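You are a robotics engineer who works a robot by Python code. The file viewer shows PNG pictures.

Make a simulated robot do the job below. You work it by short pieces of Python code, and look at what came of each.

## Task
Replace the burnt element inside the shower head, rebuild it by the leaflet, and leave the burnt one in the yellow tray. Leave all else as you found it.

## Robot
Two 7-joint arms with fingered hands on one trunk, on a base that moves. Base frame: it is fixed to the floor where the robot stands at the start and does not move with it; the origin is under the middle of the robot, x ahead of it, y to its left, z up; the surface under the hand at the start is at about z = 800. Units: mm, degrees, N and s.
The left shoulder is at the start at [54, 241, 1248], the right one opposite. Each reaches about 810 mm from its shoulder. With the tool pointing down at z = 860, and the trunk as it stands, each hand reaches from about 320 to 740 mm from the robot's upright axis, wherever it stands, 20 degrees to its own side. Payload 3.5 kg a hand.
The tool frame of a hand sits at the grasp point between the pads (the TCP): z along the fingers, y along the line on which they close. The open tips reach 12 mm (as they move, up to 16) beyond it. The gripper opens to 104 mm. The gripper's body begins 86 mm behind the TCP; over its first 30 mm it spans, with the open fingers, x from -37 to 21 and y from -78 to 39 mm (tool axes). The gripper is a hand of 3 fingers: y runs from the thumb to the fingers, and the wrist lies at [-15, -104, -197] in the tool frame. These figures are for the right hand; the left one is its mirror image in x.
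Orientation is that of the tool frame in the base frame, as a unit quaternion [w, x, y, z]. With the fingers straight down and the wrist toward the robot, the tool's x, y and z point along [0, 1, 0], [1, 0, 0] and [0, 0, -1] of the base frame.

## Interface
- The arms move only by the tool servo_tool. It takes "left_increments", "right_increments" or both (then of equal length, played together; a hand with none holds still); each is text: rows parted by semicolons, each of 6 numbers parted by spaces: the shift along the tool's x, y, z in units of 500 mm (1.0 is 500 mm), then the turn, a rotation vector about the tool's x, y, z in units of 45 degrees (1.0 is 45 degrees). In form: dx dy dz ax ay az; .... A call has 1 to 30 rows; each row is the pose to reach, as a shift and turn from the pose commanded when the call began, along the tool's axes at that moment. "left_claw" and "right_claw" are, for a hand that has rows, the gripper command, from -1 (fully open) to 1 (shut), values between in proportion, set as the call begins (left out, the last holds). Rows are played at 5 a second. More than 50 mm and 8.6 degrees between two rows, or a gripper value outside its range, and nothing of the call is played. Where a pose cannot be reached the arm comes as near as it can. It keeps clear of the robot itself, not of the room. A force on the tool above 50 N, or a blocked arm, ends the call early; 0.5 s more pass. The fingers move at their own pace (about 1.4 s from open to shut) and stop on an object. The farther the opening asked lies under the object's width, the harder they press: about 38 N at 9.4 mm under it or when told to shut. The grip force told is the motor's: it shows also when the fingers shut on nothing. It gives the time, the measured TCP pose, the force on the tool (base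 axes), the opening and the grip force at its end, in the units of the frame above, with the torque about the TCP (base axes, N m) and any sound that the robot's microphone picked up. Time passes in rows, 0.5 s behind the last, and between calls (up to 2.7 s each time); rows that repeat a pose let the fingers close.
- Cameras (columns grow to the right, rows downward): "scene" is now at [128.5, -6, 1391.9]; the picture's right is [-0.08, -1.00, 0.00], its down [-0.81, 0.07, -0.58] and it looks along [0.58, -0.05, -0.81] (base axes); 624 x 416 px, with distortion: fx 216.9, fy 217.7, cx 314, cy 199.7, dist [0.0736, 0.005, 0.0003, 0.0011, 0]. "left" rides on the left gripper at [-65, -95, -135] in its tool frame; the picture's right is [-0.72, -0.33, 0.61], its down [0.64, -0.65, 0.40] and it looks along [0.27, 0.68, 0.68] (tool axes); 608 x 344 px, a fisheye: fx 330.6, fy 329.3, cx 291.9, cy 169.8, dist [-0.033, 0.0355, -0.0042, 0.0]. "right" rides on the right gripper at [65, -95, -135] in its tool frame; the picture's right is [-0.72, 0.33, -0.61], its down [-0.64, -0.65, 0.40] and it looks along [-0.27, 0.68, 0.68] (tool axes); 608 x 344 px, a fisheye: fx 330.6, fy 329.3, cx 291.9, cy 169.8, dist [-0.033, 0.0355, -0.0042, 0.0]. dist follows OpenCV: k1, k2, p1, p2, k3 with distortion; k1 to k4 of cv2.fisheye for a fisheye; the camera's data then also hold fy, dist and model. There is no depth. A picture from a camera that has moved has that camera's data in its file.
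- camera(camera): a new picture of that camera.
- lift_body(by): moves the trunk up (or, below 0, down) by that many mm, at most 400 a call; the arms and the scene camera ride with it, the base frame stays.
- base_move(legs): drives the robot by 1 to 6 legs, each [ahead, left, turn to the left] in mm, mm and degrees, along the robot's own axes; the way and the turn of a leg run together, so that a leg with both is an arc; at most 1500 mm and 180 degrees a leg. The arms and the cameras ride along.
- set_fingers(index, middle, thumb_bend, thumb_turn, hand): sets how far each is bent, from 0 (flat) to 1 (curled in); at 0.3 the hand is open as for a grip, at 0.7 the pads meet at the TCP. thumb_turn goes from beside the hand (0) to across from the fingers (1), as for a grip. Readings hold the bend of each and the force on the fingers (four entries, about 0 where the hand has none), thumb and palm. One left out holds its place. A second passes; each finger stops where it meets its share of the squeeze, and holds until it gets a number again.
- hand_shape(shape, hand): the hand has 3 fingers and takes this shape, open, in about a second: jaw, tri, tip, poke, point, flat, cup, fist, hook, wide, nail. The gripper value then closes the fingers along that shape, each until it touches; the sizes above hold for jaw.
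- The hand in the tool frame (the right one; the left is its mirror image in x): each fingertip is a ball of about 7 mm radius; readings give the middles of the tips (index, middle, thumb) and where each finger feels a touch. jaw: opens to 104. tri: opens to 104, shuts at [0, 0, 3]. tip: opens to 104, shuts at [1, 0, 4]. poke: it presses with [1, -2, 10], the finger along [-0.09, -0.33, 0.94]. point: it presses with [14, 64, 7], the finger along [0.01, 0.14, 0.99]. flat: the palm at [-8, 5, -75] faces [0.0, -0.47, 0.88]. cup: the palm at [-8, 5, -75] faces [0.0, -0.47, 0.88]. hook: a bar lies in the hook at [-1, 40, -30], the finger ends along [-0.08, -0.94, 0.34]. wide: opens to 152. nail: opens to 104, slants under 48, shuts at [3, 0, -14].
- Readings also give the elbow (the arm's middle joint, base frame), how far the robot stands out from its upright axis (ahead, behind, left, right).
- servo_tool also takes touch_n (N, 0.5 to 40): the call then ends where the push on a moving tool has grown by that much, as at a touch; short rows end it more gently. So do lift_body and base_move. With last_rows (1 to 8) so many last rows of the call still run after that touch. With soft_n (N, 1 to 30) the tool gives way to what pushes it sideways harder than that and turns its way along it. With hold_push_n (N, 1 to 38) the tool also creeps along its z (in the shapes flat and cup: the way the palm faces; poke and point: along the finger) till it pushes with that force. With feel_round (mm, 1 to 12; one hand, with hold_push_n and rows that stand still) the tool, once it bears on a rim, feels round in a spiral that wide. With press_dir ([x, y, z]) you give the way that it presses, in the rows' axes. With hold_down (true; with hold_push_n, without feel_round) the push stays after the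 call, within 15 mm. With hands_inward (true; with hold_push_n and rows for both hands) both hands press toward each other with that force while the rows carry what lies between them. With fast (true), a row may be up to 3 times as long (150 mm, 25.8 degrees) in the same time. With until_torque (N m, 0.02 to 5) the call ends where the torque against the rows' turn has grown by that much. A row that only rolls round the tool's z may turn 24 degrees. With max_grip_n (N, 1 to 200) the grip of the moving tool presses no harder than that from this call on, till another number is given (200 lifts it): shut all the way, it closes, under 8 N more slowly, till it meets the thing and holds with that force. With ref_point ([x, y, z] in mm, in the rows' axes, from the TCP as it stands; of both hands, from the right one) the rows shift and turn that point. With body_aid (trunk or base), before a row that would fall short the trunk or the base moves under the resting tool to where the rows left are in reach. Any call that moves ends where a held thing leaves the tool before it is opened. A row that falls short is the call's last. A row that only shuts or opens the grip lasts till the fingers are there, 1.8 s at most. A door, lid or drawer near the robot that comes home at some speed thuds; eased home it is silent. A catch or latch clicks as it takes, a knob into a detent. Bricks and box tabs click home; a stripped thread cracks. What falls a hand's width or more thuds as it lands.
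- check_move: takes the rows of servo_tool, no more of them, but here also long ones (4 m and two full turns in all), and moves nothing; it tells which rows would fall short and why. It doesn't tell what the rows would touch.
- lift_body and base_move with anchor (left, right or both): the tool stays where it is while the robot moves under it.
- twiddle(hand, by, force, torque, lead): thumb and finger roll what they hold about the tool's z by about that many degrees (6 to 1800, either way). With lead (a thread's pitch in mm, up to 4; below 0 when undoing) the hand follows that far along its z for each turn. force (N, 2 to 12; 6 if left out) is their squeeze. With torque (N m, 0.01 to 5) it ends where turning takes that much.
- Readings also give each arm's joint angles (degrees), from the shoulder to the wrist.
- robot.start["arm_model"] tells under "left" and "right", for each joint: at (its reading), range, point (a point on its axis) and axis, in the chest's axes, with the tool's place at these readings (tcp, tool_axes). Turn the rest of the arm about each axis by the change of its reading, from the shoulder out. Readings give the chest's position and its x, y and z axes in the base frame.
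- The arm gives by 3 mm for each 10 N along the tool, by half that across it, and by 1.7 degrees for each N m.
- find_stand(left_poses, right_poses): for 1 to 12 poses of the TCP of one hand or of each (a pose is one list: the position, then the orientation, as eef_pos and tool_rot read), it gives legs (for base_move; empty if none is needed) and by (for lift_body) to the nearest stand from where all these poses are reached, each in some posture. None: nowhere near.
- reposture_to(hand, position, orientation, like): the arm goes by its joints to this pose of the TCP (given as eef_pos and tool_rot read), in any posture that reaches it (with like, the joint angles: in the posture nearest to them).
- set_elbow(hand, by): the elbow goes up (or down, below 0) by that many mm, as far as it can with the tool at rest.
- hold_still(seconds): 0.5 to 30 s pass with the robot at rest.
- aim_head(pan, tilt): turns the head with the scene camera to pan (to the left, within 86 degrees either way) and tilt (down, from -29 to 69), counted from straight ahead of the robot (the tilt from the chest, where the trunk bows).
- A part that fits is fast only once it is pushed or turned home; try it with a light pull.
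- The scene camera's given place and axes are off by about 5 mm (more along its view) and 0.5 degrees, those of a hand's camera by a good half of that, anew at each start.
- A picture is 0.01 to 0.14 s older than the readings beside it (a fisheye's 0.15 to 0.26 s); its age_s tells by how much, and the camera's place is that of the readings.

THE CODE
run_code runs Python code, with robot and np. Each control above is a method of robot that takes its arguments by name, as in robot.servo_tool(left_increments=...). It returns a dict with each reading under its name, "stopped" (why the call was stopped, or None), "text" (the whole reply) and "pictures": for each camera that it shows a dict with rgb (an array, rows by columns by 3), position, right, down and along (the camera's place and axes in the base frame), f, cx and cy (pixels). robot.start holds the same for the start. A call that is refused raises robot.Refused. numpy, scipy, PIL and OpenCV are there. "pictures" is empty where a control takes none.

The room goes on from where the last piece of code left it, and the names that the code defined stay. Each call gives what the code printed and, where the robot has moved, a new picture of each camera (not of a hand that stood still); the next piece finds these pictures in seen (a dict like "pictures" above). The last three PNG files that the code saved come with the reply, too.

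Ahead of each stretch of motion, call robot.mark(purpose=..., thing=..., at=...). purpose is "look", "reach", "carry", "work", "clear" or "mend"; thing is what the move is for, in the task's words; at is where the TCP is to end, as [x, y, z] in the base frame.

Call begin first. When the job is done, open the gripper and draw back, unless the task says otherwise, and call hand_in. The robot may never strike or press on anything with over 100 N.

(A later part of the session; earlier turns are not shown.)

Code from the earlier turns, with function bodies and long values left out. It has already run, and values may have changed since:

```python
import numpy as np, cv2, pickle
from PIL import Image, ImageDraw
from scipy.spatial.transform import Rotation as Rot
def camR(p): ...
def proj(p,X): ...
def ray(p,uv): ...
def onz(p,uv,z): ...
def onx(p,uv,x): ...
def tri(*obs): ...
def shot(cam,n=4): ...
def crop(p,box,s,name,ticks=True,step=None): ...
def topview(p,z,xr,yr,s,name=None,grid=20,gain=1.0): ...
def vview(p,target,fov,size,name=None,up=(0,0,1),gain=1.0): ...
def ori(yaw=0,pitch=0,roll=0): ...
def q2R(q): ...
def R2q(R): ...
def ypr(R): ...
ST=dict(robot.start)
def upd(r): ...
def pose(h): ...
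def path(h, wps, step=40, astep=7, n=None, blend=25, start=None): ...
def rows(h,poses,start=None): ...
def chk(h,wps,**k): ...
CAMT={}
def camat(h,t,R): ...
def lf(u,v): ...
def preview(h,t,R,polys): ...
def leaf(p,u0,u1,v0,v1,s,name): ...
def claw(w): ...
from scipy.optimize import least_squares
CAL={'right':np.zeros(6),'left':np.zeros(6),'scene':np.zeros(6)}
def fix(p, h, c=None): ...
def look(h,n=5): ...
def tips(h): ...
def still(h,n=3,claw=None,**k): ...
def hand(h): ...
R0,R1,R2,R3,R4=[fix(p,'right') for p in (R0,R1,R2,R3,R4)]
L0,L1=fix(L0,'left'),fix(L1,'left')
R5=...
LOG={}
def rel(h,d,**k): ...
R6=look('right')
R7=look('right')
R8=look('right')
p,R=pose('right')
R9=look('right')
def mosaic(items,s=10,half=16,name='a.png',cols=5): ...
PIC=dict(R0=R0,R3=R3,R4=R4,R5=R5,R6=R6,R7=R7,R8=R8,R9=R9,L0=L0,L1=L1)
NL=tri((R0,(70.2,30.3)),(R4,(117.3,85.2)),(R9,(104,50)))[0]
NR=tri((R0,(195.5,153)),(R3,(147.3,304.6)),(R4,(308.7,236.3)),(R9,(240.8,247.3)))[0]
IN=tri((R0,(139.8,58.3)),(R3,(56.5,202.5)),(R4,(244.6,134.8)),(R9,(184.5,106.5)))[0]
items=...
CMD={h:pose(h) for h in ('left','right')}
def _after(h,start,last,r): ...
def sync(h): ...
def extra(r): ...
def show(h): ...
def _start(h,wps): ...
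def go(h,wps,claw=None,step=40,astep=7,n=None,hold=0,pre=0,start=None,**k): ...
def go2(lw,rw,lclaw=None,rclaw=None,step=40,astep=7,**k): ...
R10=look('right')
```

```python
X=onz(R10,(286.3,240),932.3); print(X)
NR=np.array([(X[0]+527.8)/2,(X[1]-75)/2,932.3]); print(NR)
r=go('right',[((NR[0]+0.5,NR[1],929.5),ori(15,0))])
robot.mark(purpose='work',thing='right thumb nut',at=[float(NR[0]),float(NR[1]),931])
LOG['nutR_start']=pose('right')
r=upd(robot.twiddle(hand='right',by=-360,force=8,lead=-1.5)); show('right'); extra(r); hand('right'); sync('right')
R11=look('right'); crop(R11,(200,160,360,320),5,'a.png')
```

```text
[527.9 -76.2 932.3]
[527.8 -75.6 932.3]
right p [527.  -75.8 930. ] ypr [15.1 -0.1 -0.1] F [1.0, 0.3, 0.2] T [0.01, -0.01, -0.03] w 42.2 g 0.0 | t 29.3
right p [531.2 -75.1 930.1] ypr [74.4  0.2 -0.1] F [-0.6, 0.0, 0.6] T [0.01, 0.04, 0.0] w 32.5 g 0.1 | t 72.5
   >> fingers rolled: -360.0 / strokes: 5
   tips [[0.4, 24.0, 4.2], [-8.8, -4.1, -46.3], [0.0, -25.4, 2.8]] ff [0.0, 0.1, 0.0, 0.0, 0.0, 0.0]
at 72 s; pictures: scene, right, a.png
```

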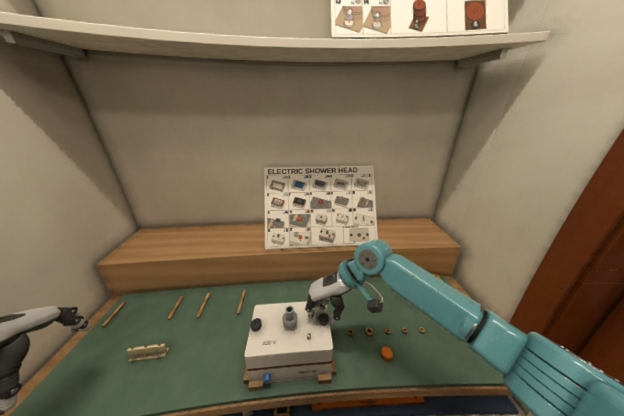

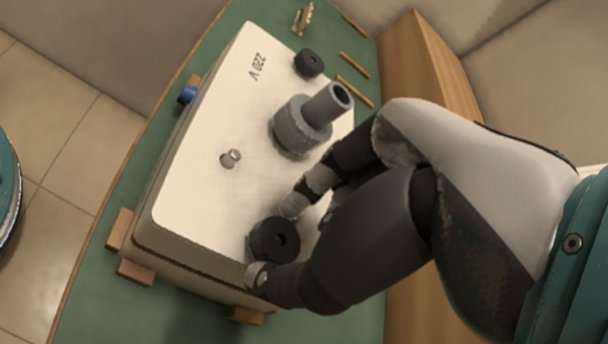

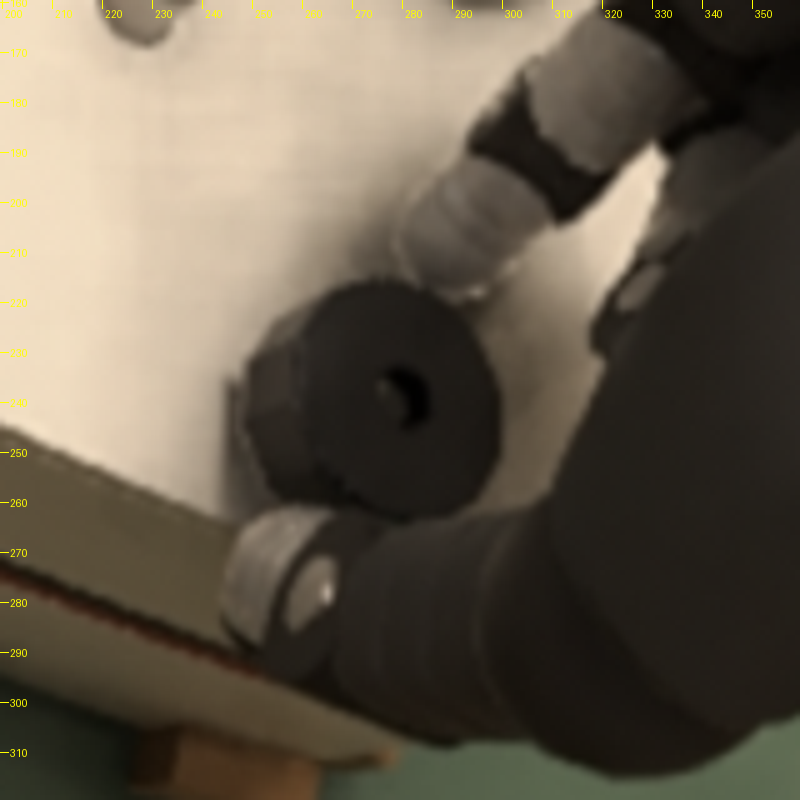

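```python
print(r['text'])
PIC.update(R10=R10,R11=R11)
SH=tri((R9,(158,231)),(R10,(190,220.5)),(R11,(234.5,154)))[0]; print(SH)
items=[('NL '+k,PIC[k],proj(PIC[k],[533.5,94.5,932.3])) for k in ('R10','R11')]+[('NR '+k,PIC[k],proj(PIC[k],NR)) for k in ('R10','R11')]+[('IN '+k,PIC[k],proj(PIC[k],IN)) for k in ('R6','R10','R11')]+[('SH '+k,PIC[k],proj(PIC[k],SH)) for k in ('R9','R10','R11')]
mosaic(items)
```

```text
clock: 72.5
left_eef_pos: [481.5, 439.4, 990.2]
left_tool_rot: [0.0, 0.707, 0.707, 0.0]
left_contact_force: [0.5, 0.2, 0.3]
left_mean force: [-0.07, 0.05, 0.1]
left_ft_torque: [0.01, -0.04, 0.01]
left_gripper_width: 104.0
left_grip_force: 0.0
left_shape: jaw
left_bend: [0.3, 0.3, 0.3, 0.97]
left_finger forces: [0.1, 0.0, 0.0, 0.1, 0.0, 0.0]
left_fingertips: [[-6.6, 58.2, 3.6], [10.5, 58.9, 3.5], [-0.4, -58.8, 2.3]]
left_joint angles: [23.0, 33.7, 17.3, 106.8, 36.9, -94.1, -4.4]
left_elbow: [152.9, 414.9, 1020.5]
right_eef_pos: [531.2, -75.1, 930.1]
right_tool_rot: [0.001, 0.136, 0.991, 0.002]
right_contact_force: [-0.6, 0.0, 0.6]
right_mean force: [-0.13, 0.07, -0.09]
right_ft_torque: [0.01, 0.04, 0.0]
right_gripper_width: 32.5
right_grip_force: 0.1
right_shape: tip
right_bend: [0.57, 0.93, 0.57, 1.0]
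right_finger forces: [0.0, 0.1, 0.0, 0.0, 0.0, 0.0]
right_fingertips: [[0.4, 24.0, 4.2], [-8.8, -4.1, -46.3], [0.0, -25.4, 2.8]]
right_joint angles: [59.0, 24.7, -53.5, 80.0, 74.7, -69.2, -35.2]
right_elbow: [292.2, -347.3, 1094.9]
trunk travel left (down, up): [-345.0, 409.0]
robot x, y, heading: [-0.6, 3.2, 0.1]
stands out: [576.0, 240.0, 501.0, 423.0]
chest position: [32.6, -0.6, 1250.6]
chest axes: [[0.9955, 0.0, -0.0944], [0.0, 1.0, 0.0], [0.0944, 0.0, 0.9955]]
head pan, tilt: [-6.0, 25.1]
fingers rolled: -360.0
strokes: 5
[493.9 -35.8 925.9]
at 72 s; pictures: a.png
```

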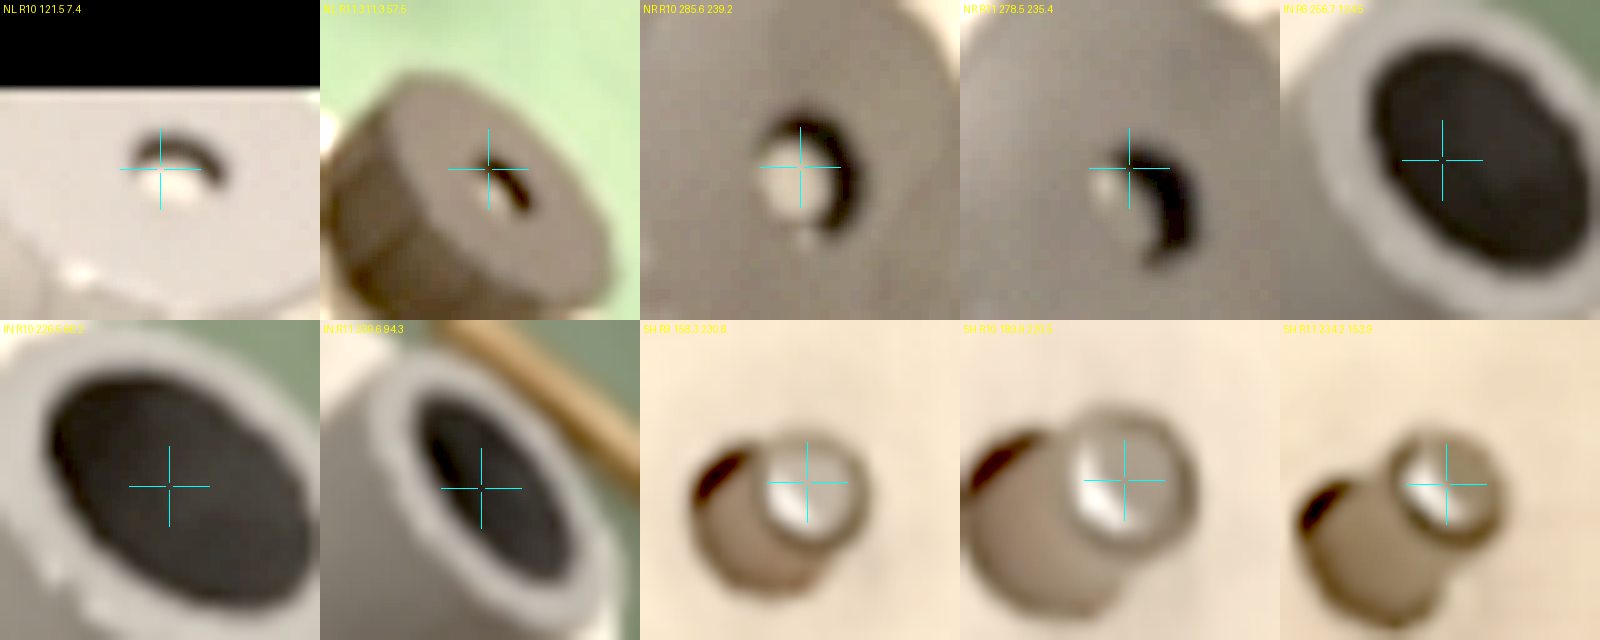

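```python
OBS=[('NL','R0',70.6,30.8),('NL','R4',117.7,85.9),('NL','R5',133.7,43.5),('NL','R6',121.8,71.5),('NL','R9',104.3,47.8),('NL','L0',342,79.3),('NL','R10',123.3,7.3),('NL','R11',312.6,59.3),
('NR','R0',195.6,153.1),('NR','R3',147.8,304.8),('NR','R4',308.9,236.4),('NR','R9',240.8,247.6),('NR','R10',286.6,240),
('IN','R0',140.3,58.1),('IN','R3',56.7,203.3),('IN','R4',245.1,135.1),('IN','R5',290.7,97.3),('IN','R9',184.5,106),('IN','R6',260.5,124.3),('IN','R10',227.6,66.7),('IN','R11',340.8,94.5),
('SH','R9',158.8,231.6),('SH','R10',190.3,220.7),('SH','R11',234.4,154.3),
('ring1','R8',226.3,79.6),('ring1','R0',229,223),('ring1','R3',199.5,336.5),('ring2','R8',289,140.3),('ring2','R0',262.3,250.5)]
TIPOBS=[('right',[6.3,32.8,4.4],(289.3,189.8)),('right',[-11.4,33.3,3.7],(310.2,206.5)),('right',[6.5,58,2.9],(303.3,161)),('right',[-11.5,59.6,4.7],(321.7,178.3)),
('right',[0.6,24.2,3.2],(293,201)),('right',[0.2,55,4.5],(307,170.8)),
('left',[-6.6,58.2,3.6],(279.8,160)),('left',[10.5,58.9,3.5],(261.5,175.8))]
HN={'R':'right','L':'left','S':'scene'}
def jitter(p,j):
    # pose noise of the tool: about a point near the TCP
    Rr=Rot.from_rotvec(np.radians(j[3:])).as_matrix(); c=p['position']+170*p['along']
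    return dict(p,position=c+Rr@(p['position']-c)+j[:3],right=Rr@p['right'],down=Rr@p['down'],along=Rr@p['along'])
def BA(obs,verbose=True):
    pts=sorted({o[0] for o in obs}); pics=sorted({o[1] for o in obs})
    X0=[tri(*[(PIC[o[1]],o[2:4]) for o in obs if o[0]==n])[0] for n in pts]
    def unpack(x): return {'right':x[:6],'left':x[6:12],'scene':x[12:18]},dict(zip(pts,x[18:18+3*len(pts)].reshape(-1,3))),dict(zip(pics,x[18+3*len(pts):].reshape(-1,6)))
    def res(x):
        C,X,J=unpack(x); out=[]
        cams={k:jitter(fix(PIC[k],HN[k[0]],C[HN[k[0]]]),J[k]) for k in pics}
        for n,k,u,v in obs: out+=list((proj(cams[k],X[n])-[u,v])/0.4)
        for h,t,uv in TIPOBS: out+=list((proj(fix(CAMT[h],h,C[h]),np.array(t,float))-uv)/1.5)
        for h in C: out+=list(C[h]/(np.array([2,2,3,.25,.25,.25])*(2 if h=='scene' else 1)))
        for k in pics: out+=list(J[k]/[.4,.4,.4,.1,.1,.1])
        return np.array(out)
    x0=np.concatenate([CAL['right'],CAL['left'],CAL['scene'],np.ravel(X0),np.zeros(6*len(pics))])
    s=least_squares(res,x0,loss='soft_l1',f_scale=2); C,X,J=unpack(s.x)
    sd=np.sqrt(np.diag(np.linalg.inv(s.jac.T@s.jac))); Cs,Xs,_=unpack(sd)
    if verbose:
        for h in C: print(h,np.round(C[h],2).tolist(),'+-',np.round(Cs[h],2).tolist())
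        for n in pts: print(n,X[n],'+-',Xs[n])
        print('rms px',np.sqrt(np.mean(s.fun[:2*len(obs)]**2))*.4)
    return C,X,J
C,X,J=BA(OBS)
for k in J: print(k,np.round(J[k],2).tolist())
c=jitter(fix(R11,'right',C['right']),J['R11'])
for z in (932,933,934,935,936): print(onz(c,(280.1,239.1),z))
```

```text
right [0.69, -1.25, 3.18, 0.03, 0.05, -0.06] +- [0.58, 0.71, 0.93, 0.18, 0.14, 0.13]
left [0.91, 0.47, 0.02, 0.02, 0.01, -0.1] +- [1.03, 1.02, 2.29, 0.22, 0.22, 0.24]
scene [-0.0, 0.0, 0.0, 0.0, 0.0, 0.0] +- [4.0, 4.0, 6.0, 0.5, 0.5, 0.5]
IN [532.9   8.9 969.3] +- [0.5 0.5 0.7]
NL [536.1  93.1 929.9] +- [0.7 0.6 0.8]
NR [529.4 -76.3 930.1] +- [0.7 0.5 1. ]
SH [495.  -36.3 924.9] +- [0.5 0.5 0.8]
ring1 [ 559.8 -162.3  822.9] +- [1.1 0.6 1.3]
ring2 [ 557.6 -217.3  822.7] +- [2.  0.9 2. ]
rms px 0.20455175905457668
L0 [0.09, 0.02, 0.11, -0.0, -0.02, 0.01]
R0 [0.23, -0.37, 0.36, 0.0, -0.05, -0.05]
R10 [0.2, 0.25, -0.08, -0.01, 0.02, -0.03]
R11 [0.08, -0.12, -0.27, -0.03, 0.0, 0.0]
R3 [-0.18, -0.21, -0.01, -0.06, 0.0, 0.03]
R4 [-0.17, -0.19, 0.16, 0.03, -0.01, -0.01]
R5 [0.01, -0.7, 0.07, 0.03, -0.01, -0.03]
R6 [-0.11, 0.44, -0.64, -0.05, 0.01, 0.01]
R8 [-0.1, 0.19, -0.08, -0.0, 0.01, 0.01]
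R9 [-0.05, 0.77, 0.28, 0.04, 0.02, 0.05]
[529.1 -77.6 932. ]
[528.4 -78.1 933. ]
[527.8 -78.6 934. ]
[527.1 -79.2 935. ]
[526.5 -79.7 936. ]
at 72 s; pictures: none, as the robot has not moved
```

```python
CAL['right']=C['right']; CAL['left']=C['left']
for k in PIC: PIC[k]=fix(PIC[k],HN[k[0]])
NR,NL,IN,SH=X['NR'],X['NL'],X['IN'],X['SH']
p,R=pose('right')
r=go('right',[((529.4,-76.3,929.7),R)])
r=upd(robot.twiddle(hand='right',by=-1080,force=8,lead=-1.5)); show('right'); extra(r); hand('right'); sync('right')
R12=look('right'); crop(R12,(200,160,360,320),5,'a.png')
```

```text
right p [528.1 -76.  929.8] ypr [74.4  0.3  0. ] F [0.2, 0.5, 0.5] T [-0.05, -0.02, -0.02] w 32.5 g 0.1 | t 73.0
right p [530.7 -77.3 934.4] ypr [114.2   1.2   0.6] F [0.3, -0.3, -0.4] T [0.02, 0.04, 0.0] w 27.5 g 0.1 | t 145.6
   >> fingers rolled: -580.0 / strokes: 7
   tips [[0.2, 22.6, 3.9], [-9.3, -2.8, -49.4], [-0.1, -22.7, 3.0]] ff [0.1, 0.1, 0.0, 0.0, 0.0, 0.0]
at 146 s; pictures: scene, right, a.png
```

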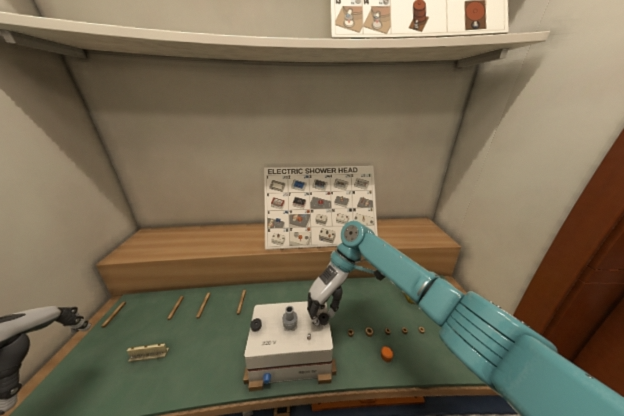

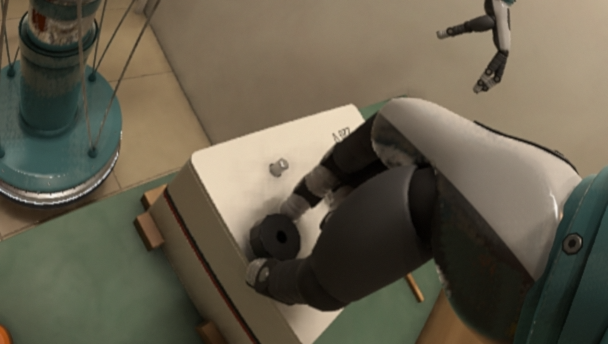

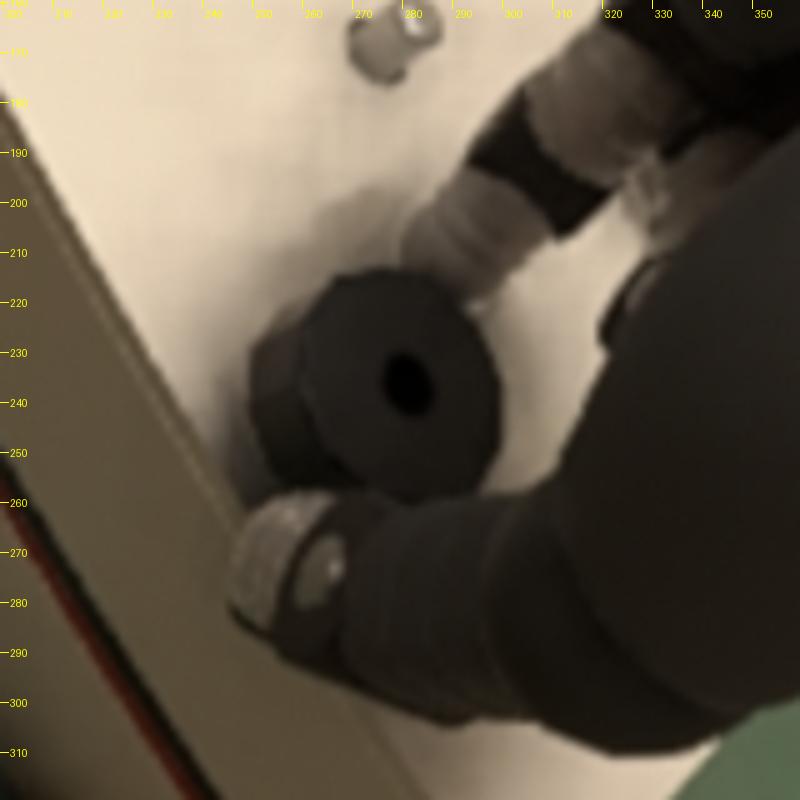

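```python
def onaxis(p,uv,xy):
    r_=ray(p,uv); o=p['position']; t=np.dot(np.array(xy[:2])-o[:2],r_[:2])/np.dot(r_[:2],r_[:2]); return o+t*r_
print(onaxis(R12,(281.3,236.3),NR), onaxis(PIC['R11'],(280.1,239.1),NR), onaxis(PIC['R10'],(286.6,240),NR))
print(proj(R12,SH))
print([l for l in r['text'].split('\n') if 'allow' in l or 'joint' in l])
```

```text
[531.1 -76.6 933.7] [529.8 -76.8 931. ] [529.3 -76.8 930.3]
[281.1 161.8]
['left_joint angles: [23.0, 33.7, 17.3, 106.8, 36.9, -94.1, -4.4]', 'right_joint angles: [69.2, 10.7, -52.7, 47.2, 88.0, -91.5, -85.7]']
at 146 s; pictures: none, as the robot has not moved
```

```python
r=go('right',[((529.4,-76.3,932.5),ori(15,0))],claw=claw(36),start=pose('right'),astep=7.5)
p,R=pose('right')
if np.linalg.norm(p-[529.4,-76.3,932.5])>1.3: go('right',[((529.4,-76.3,932.5),ori(15,0))])
def tw(h,by,**k):
    r=upd(robot.twiddle(hand=h,by=by,**k)); show(h); extra(r); hand(h); sync(h); return r
r=tw('right',-1080,force=8,lead=-1.5)
R13=look('right'); crop(R13,(200,160,360,320),5,'a.png')
```

```text
right p [527.3 -75.4 931.7] ypr [14.9 -0.1  0.3] F [0.1, 1.3, 0.2] T [0.01, 0.0, -0.01] w 33.2 g 0.1 | t 149.0
right p [531.  -76.7 932. ] ypr [15.4  0.1 -0.5] F [0.1, -0.6, -1.2] T [0.01, -0.02, -0.02] w 33.2 g 0.1 | t 149.5
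right p [530.1 -75.6 938.7] ypr [105.9   1.1   0.1] F [1.3, -0.5, -0.8] T [-0.02, -0.02, 0.0] w 24.9 g 7.8 | t 212.5
   >> fingers rolled: -570.0 / strokes: 7 / stopped: it has come off its thread and is still held
   tips [[0.3, 17.9, 3.9], [-8.1, -3.0, -58.0], [0.0, -18.9, 1.7]] ff [6.3, 0.0, 0.0, 0.0, 6.9, 0.1]
at 213 s; pictures: scene, right, a.png
```

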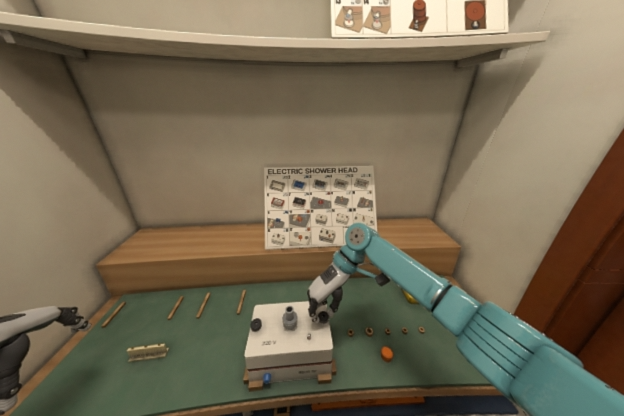

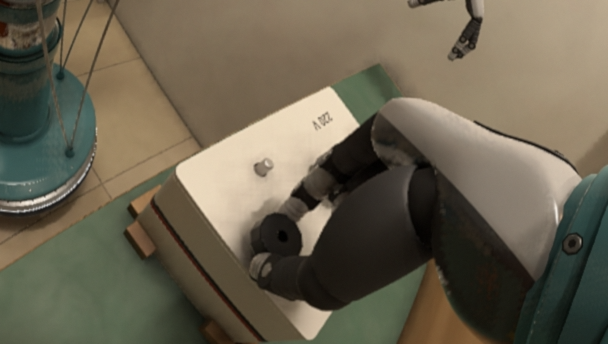

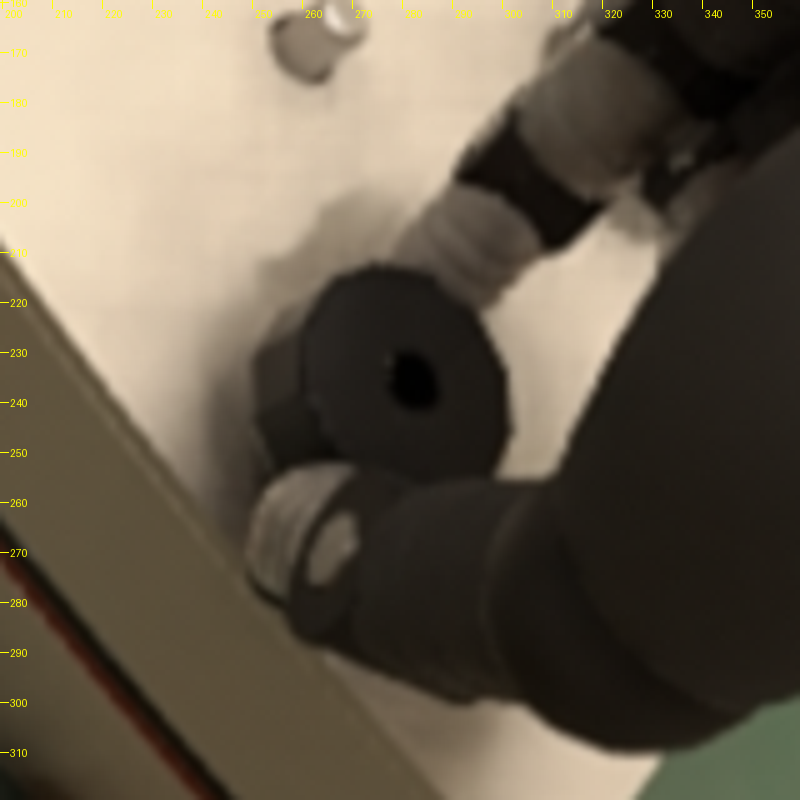

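```python
LOG['nutR_off']=pose('right')
robot.mark(purpose='carry',thing='right thumb nut',at=[495,-175,828])
r=rel('right',(0,0,18),step=5,touch_n=5); hand('right')
if not r['stopped']:
    R14=look('right')
    r=go('right',[((522,-110,965),ori(80,0)),((500,-170,930),ori(40,0)),((495,-175,838),ori(10,0))],astep=7.5); hand('right')
    R15=look('right'); crop(R15,(200,160,360,320),5,'a.png')
```

```text
right p [530.1 -75.7 955.8] ypr [105.9   1.1   0.1] F [0.3, 0.4, 0.6] T [0.01, -0.01, 0.01] w 22.6 g 15.1 | t 214.1
   tips [[0.7, 18.0, 3.3], [-7.9, -3.4, -59.7], [0.3, -18.3, 3.0]] ff [13.6, 0.0, 0.1, 0.0, 13.5, 0.0]
right p [ 495.3 -173.9  837.3] ypr [9.8 0.  0.3] F [-0.5, 0.1, -0.4] T [0.02, -0.01, -0.01] w 22.6 g 14.6 | t 217.3
   tips [[0.7, 18.0, 3.3], [-7.9, -3.4, -59.7], [0.9, -18.0, 3.2]] ff [13.2, 0.0, 0.0, 0.1, 13.4, 0.0]
at 217 s; pictures: scene, right, a.png
```

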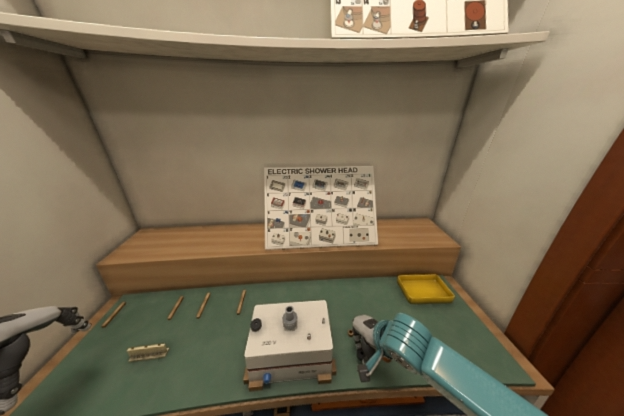

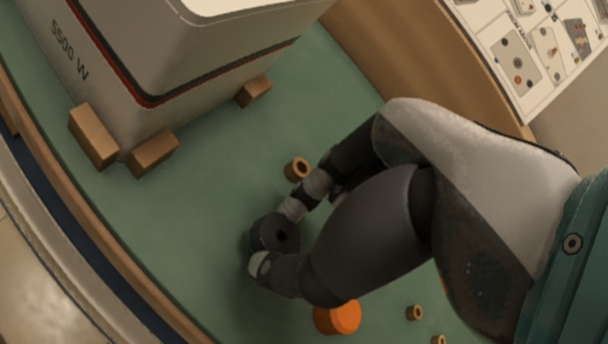

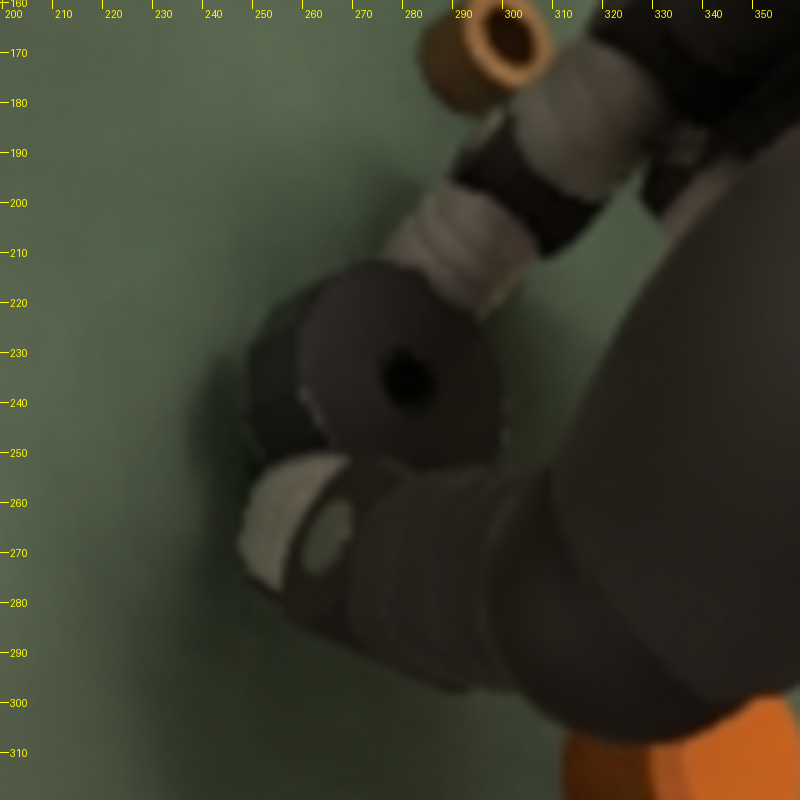

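```python
r=rel('right',(0,0,-20),step=3,touch_n=2.5); hand('right')
LOG['nutR_put']=pose('right')
R16=look('right')
robot.mark(purpose='clear',thing='right thumb nut',at=[500,-200,960])
r=still('right',1,claw=claw(40))
p,R=pose('right')
robot.mark(purpose='reach',thing='left thumb nut',at=[536,93,929])
r=go2([((490,330,1000),ori(-5,0)),((500,190,1000),ori(-12,0))],[(p+[0,0,50],R),((500,-215,975),ori(20,0))])
L2=look('left'); R17=look('right')
crop(L2,(250,0,608,344),3.2,'a.png')
```

```text
right p [ 495.4 -174.9  825.6] ypr [10.  -0.1  0.2] F [1.1, -0.4, 0.9] T [-0.02, 0.0, 0.0] w 22.5 g 15.2 | t 219.2
   >> stopped in row 7 (right hand): the force on the tool changed by as much as was asked; the commanded pose now lies on the row's line, as far along as the tool got
   tips [[0.7, 18.0, 3.3], [-7.9, -3.4, -59.7], [0.9, -18.0, 3.2]] ff [13.9, 0.0, 0.0, 0.1, 13.9, 0.0]
right p [ 495.6 -175.2  826.1] ypr [10.  -0.1  0.2] F [-0.1, 0.8, 0.5] T [-0.02, 0.0, -0.02] w 40.2 g 0.0 | t 220.8
left p [501.1 188.  998.7] ypr [-11.7  -0.    0.3] F [-0.5, -0.5, 1.2] T [-0.01, -0.02, -0.02] w 104.0 g 0.0 | t 222.9
right p [ 499.  -216.4  975.7] ypr [19.8 -0.  -0.2] F [0.5, -0.4, 0.2] T [0.01, -0.02, 0.0] w 40.3 g 0.0 | t 222.9
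at 223 s; pictures: scene, right, left, a.png
```

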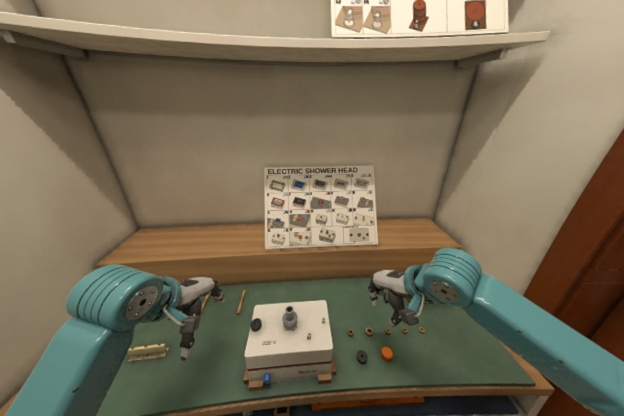

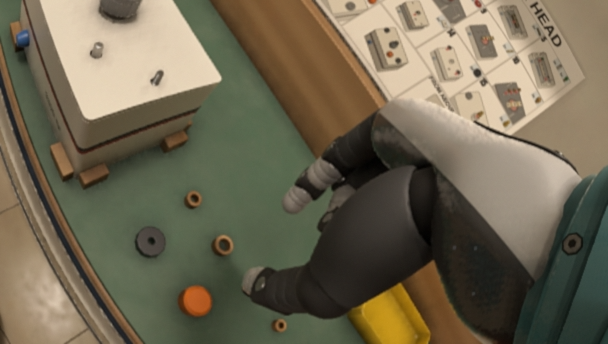

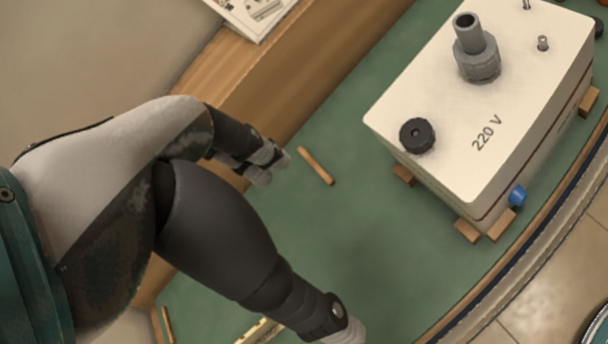

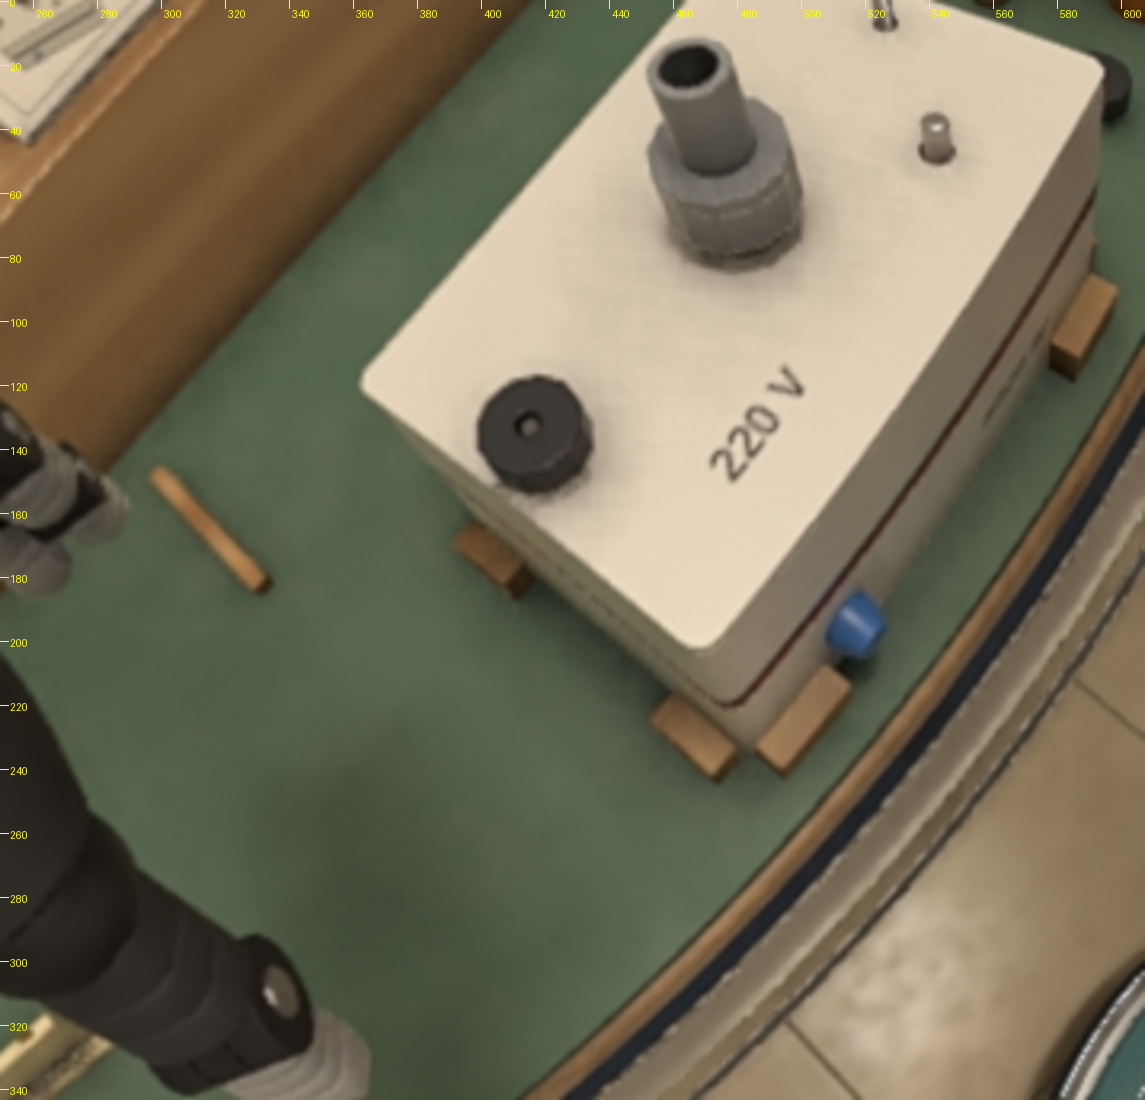

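```python
r=go('left',[((535.5,95,968),ori(-65,0))])
r=upd(robot.hand_shape(shape='tip',hand='left')); show('left'); hand('left')
L3=look('left'); PIC.update(L2=L2,L3=L3,R12=R12,R13=R13,R17=R17)
items=[(n+' '+k,PIC[k],proj(PIC[k],P_)) for k in ('L2','L3') for n,P_ in (('NL',NL),('IN',IN),('SH',SH))]+[('SH '+k,PIC[k],proj(PIC[k],SH)) for k in ('R12','R13','R17')]+[('stud R17',R17,proj(R17,NR-[0,0,2]))]
mosaic(items)
```

```text
left p [534.7  95.  969. ] ypr [-65.3  -0.2   0. ] F [0.1, 0.0, 0.4] T [-0.01, 0.03, 0.0] w 104.0 g 0.2 | t 225.2
left p [534.6  94.6 968.9] ypr [-65.  -0.   0.] F [0.8, -0.3, 0.3] T [0.01, 0.0, -0.02] w 97.7 g 0.1 | t 226.1
   tips [[0.0, 57.5, 1.5], [9.3, -3.0, -42.8], [-0.4, -58.8, 2.3]] ff [0.0, 0.0, 0.1, 0.0, 0.0, 0.0]
at 227 s; pictures: scene, left, a.png
```

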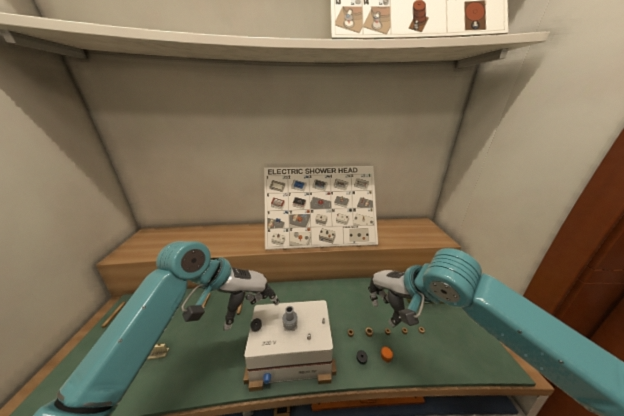

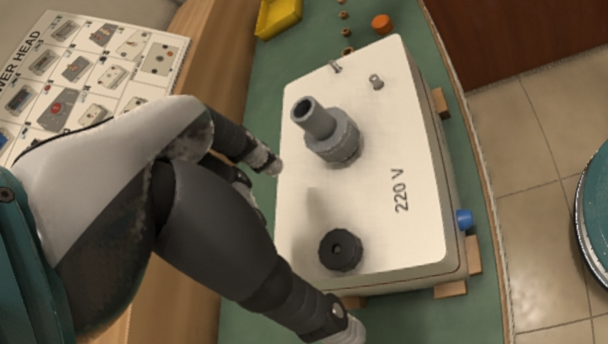

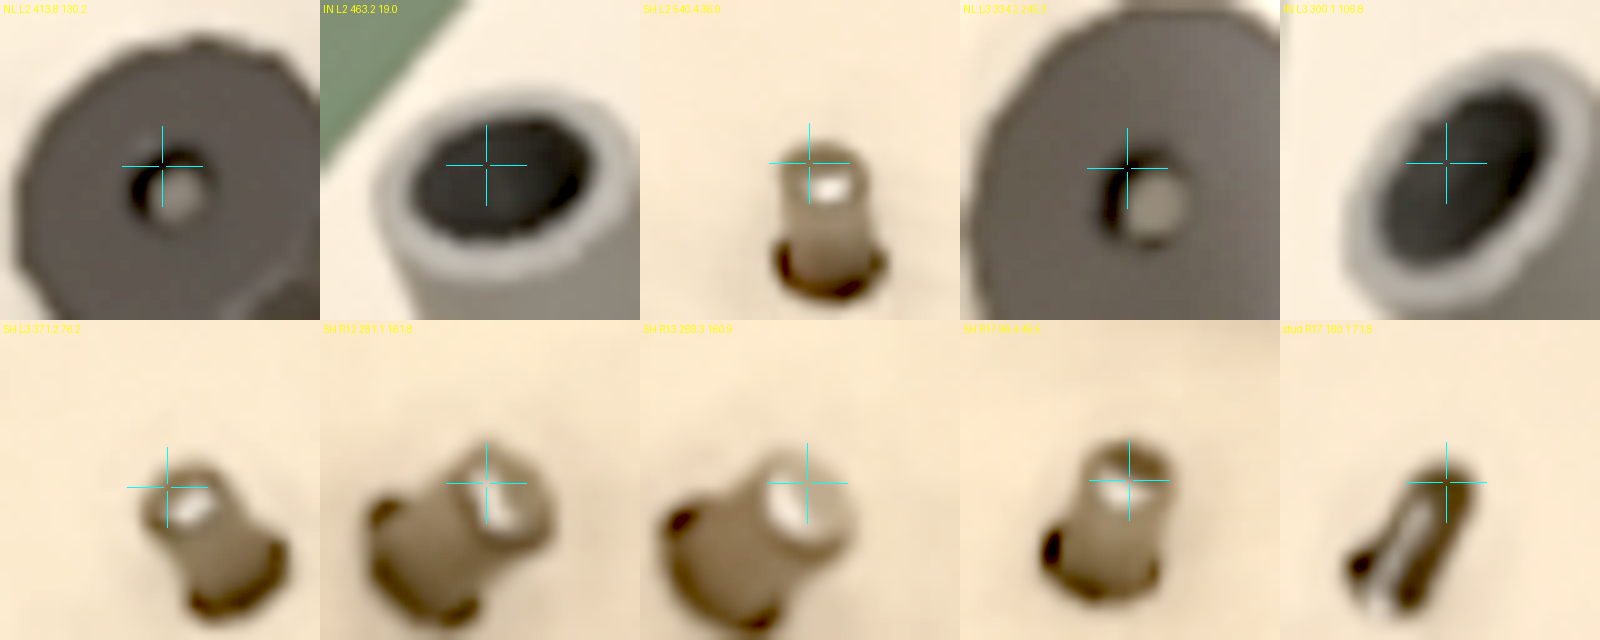

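```python
def addobs(items,centres,s=10,half=16,cols=5):
    # centres: where the feature is seen in the mosaic picture
    for i,((lab,p,uv),c) in enumerate(zip(items,centres)):
        if c is None: continue
        w=2*half*s; u0,v0=int(round(uv[0]))-half,int(round(uv[1]))-half
        n,k=lab.split(); OBS.append((n,k,u0+(c[0]-w*(i%cols))/s-.5,v0+(c[1]-w*(i//cols))/s-.5))
addobs(items,[(170,190),(501,178),(825,177),(1142,198),(1461,176),(184,498),(507,494),(806,499),(1128,476),None])
def refit():
    global X
    C,X,J=BA(OBS)
    for h in C: CAL[h]=C[h]
    for k in PIC: PIC[k]=fix(PIC[k],HN[k[0]])
    return J
J=refit(); NR,NL,IN,SH=X['NR'],X['NL'],X['IN'],X['SH']
def fine(h,t,R=None,tol=1.2,gain=0.7):
    p,Rm=pose(h); e=np.array(t)-p
    if np.linalg.norm(e)>tol: return go(h,[(p+gain*e,Rm if R is None else R)])
T=np.array([NL[0],NL[1],928.5])
r=go('left',[((T[0],T[1],945),ori(-65,0)),(T,ori(-65,0))],claw=claw(40),step=12)
fine('left',T,ori(-65,0))
L4=look('left'); crop(L4,(230,160,390,320),5,'a.png'); print(proj(L4,NL))
```

```text
right [0.34, -1.6, 3.29, 0.0, 0.06, -0.07] +- [0.54, 0.63, 0.66, 0.16, 0.13, 0.1]
left [0.38, -0.15, 1.87, -0.02, 0.04, -0.15] +- [0.81, 0.88, 0.91, 0.2, 0.18, 0.14]
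scene [-0.0, -0.0, 0.0, -0.0, 0.0, 0.0] +- [4.0, 4.0, 6.0, 0.5, 0.5, 0.5]
IN [533.2   9.4 969. ] +- [0.4 0.3 0.6]
NL [536.5  93.8 929.3] +- [0.5 0.4 0.7]
NR [529.6 -75.9 929.8] +- [0.6 0.4 0.9]
SH [495.3 -35.9 924.4] +- [0.3 0.3 0.6]
ring1 [ 559.8 -162.   822.7] +- [1.  0.5 1.2]
ring2 [ 557.6 -216.9  822.7] +- [1.8 0.8 1.9]
rms px 0.2003336770222548
left p [537.2  94.  928.1] ypr [-65.2   0.1  -0. ] F [0.8, -1.7, -0.5] T [0.01, 0.02, 0.03] w 36.6 g 0.0 | t 230.9
[297.4 232.7]
at 231 s; pictures: scene, left, a.png
```

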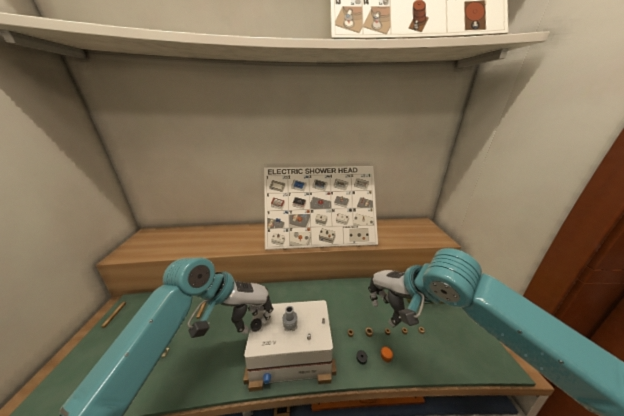

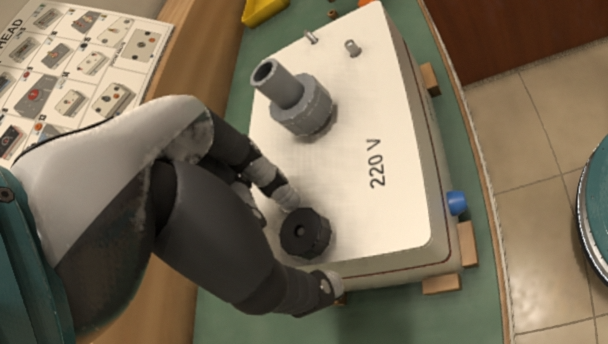

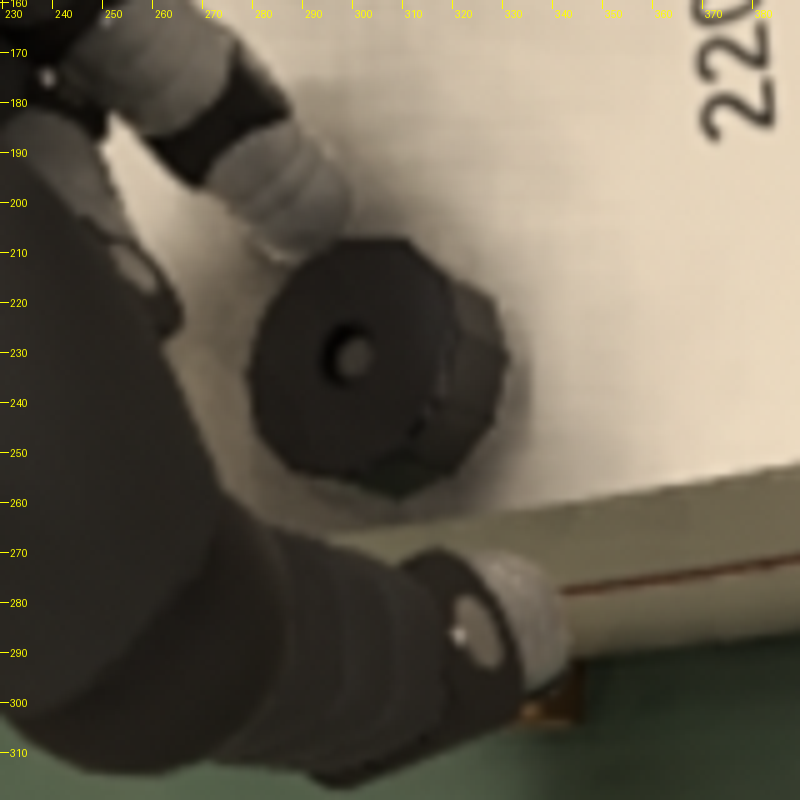

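```python
print(onz(L4,(299,230),NL[2]))
robot.mark(purpose='work',thing='left thumb nut',at=[536.5,93.8,937])
LOG['nutL_start']=pose('left')
tot=0
for i in range(3):
    r=tw('left',-1620+tot if tot<1300 else -450,force=8,lead=-1.5)
    tot+=abs(r.get('fingers rolled',0))
    if r['stopped'] or np.linalg.norm(pose('left')[0][:2]-NL[:2])>3.5 or ypr(pose('left')[1])[0]>28: break
print(tot)
L5=look('left'); crop(L5,(230,160,390,320),5,'a.png')
```

```text
[535.4  92.5 929.3]
left p [538.3  92.5 930.5] ypr [35.2  0.3 -0.5] F [0.0, 0.3, -1.0] T [-0.01, -0.01, -0.01] w 40.0 g 0.0 | t 300.9
   >> fingers rolled: -580.0 / strokes: 7
   tips [[0.2, 25.8, 3.4], [7.9, -3.7, -47.9], [-0.7, -28.9, 2.6]] ff [0.1, 0.0, 0.0, 0.0, 0.0, 0.0]
580.0
at 301 s; pictures: scene, left, a.png
```

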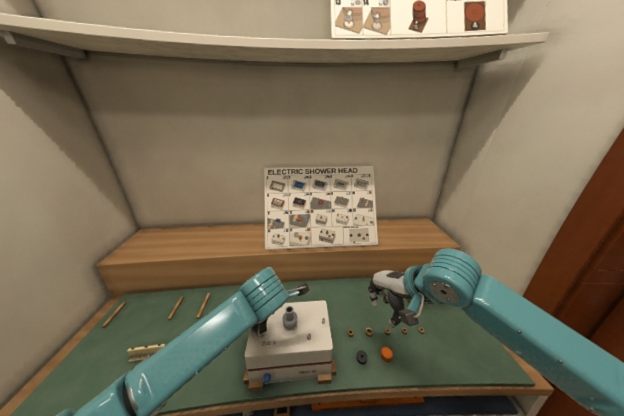

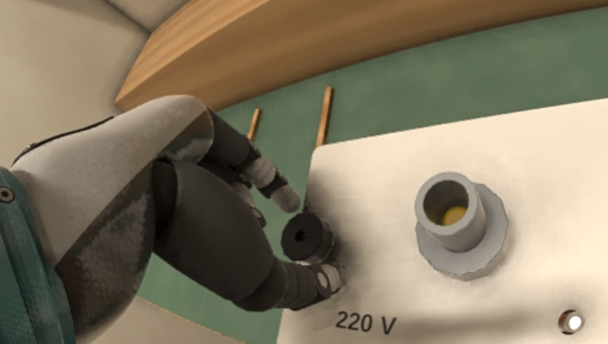

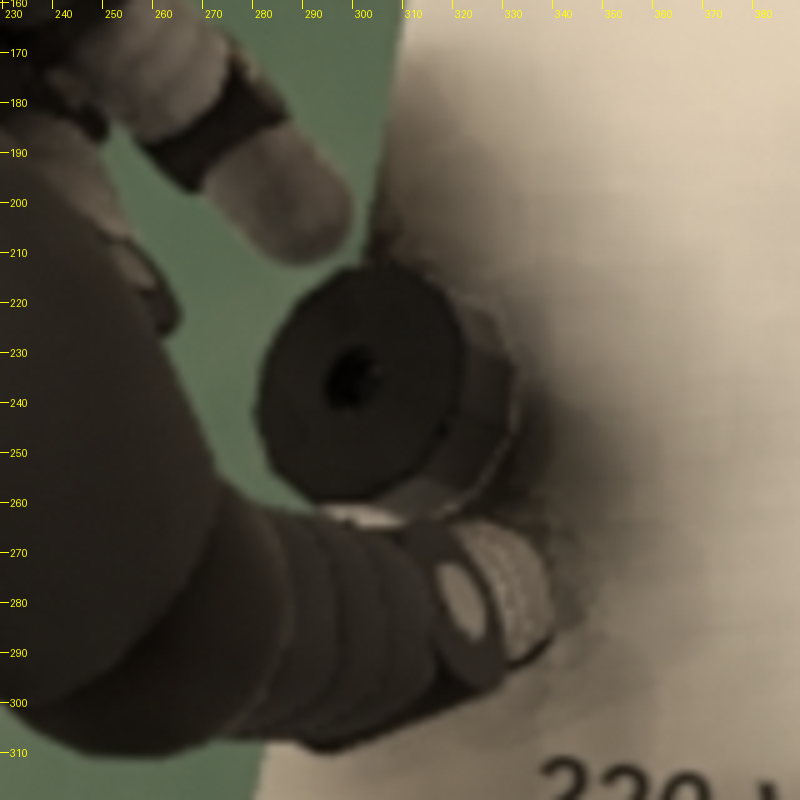

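```python
PIC.update(L4=L4,L5=L5)
print(onaxis(L5,(300,235),NL))
for i in range(3):
    T=np.array([536.0,93.3,928.5+1.5*tot/360])
    go('left',[(T,ori(-65,0))],start=pose('left'),astep=7.5); fine('left',T,ori(-65,0),tol=1.6)
    r=tw('left',-1080,force=8,lead=-1.5)
    tot+=abs(r.get('fingers rolled',0))
    if r['stopped'] or np.linalg.norm(pose('left')[0][:2]-NL[:2])>4: break
print(tot)
L6=look('left'); crop(L6,(230,160,390,320),5,'a.png')
```

```text
[537.4  93.4 931.5]
left p [535.9  94.2 930.7] ypr [-65.3   0.4   0.2] F [0.5, -0.4, -0.6] T [0.0, -0.02, -0.01] w 40.0 g 0.2 | t 304.3
left p [537.4  94.3 933.8] ypr [56.5 -0.6 -0.4] F [1.3, 0.1, 0.2] T [-0.04, 0.0, 0.02] w 34.0 g 0.0 | t 372.8
   >> fingers rolled: -602.0 / strokes: 8
   tips [[-0.3, 24.2, 2.7], [8.7, -4.2, -48.6], [0.1, -24.4, 2.6]] ff [0.0, 0.0, 0.0, 0.0, 0.1, 0.0]
left p [535.4  93.2 932.6] ypr [-64.9  -0.2   0.3] F [0.3, 0.4, 0.3] T [-0.05, 0.0, -0.01] w 34.0 g 0.2 | t 376.9
left p [536.8  94.7 939.6] ypr [54.9  0.3 -0.5] F [-1.2, 0.1, 0.5] T [-0.02, 0.0, -0.04] w 21.9 g 8.3 | t 419.5
   >> fingers rolled: -420.0 / strokes: 5 / stopped: it has come off its thread and is still held
   tips [[0.6, 16.6, 4.3], [9.1, -2.2, -58.6], [0.9, -20.1, 3.2]] ff [7.4, 0.0, 0.0, 0.1, 7.3, 0.0]
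1602.0
at 420 s; pictures: scene, left, a.png
```

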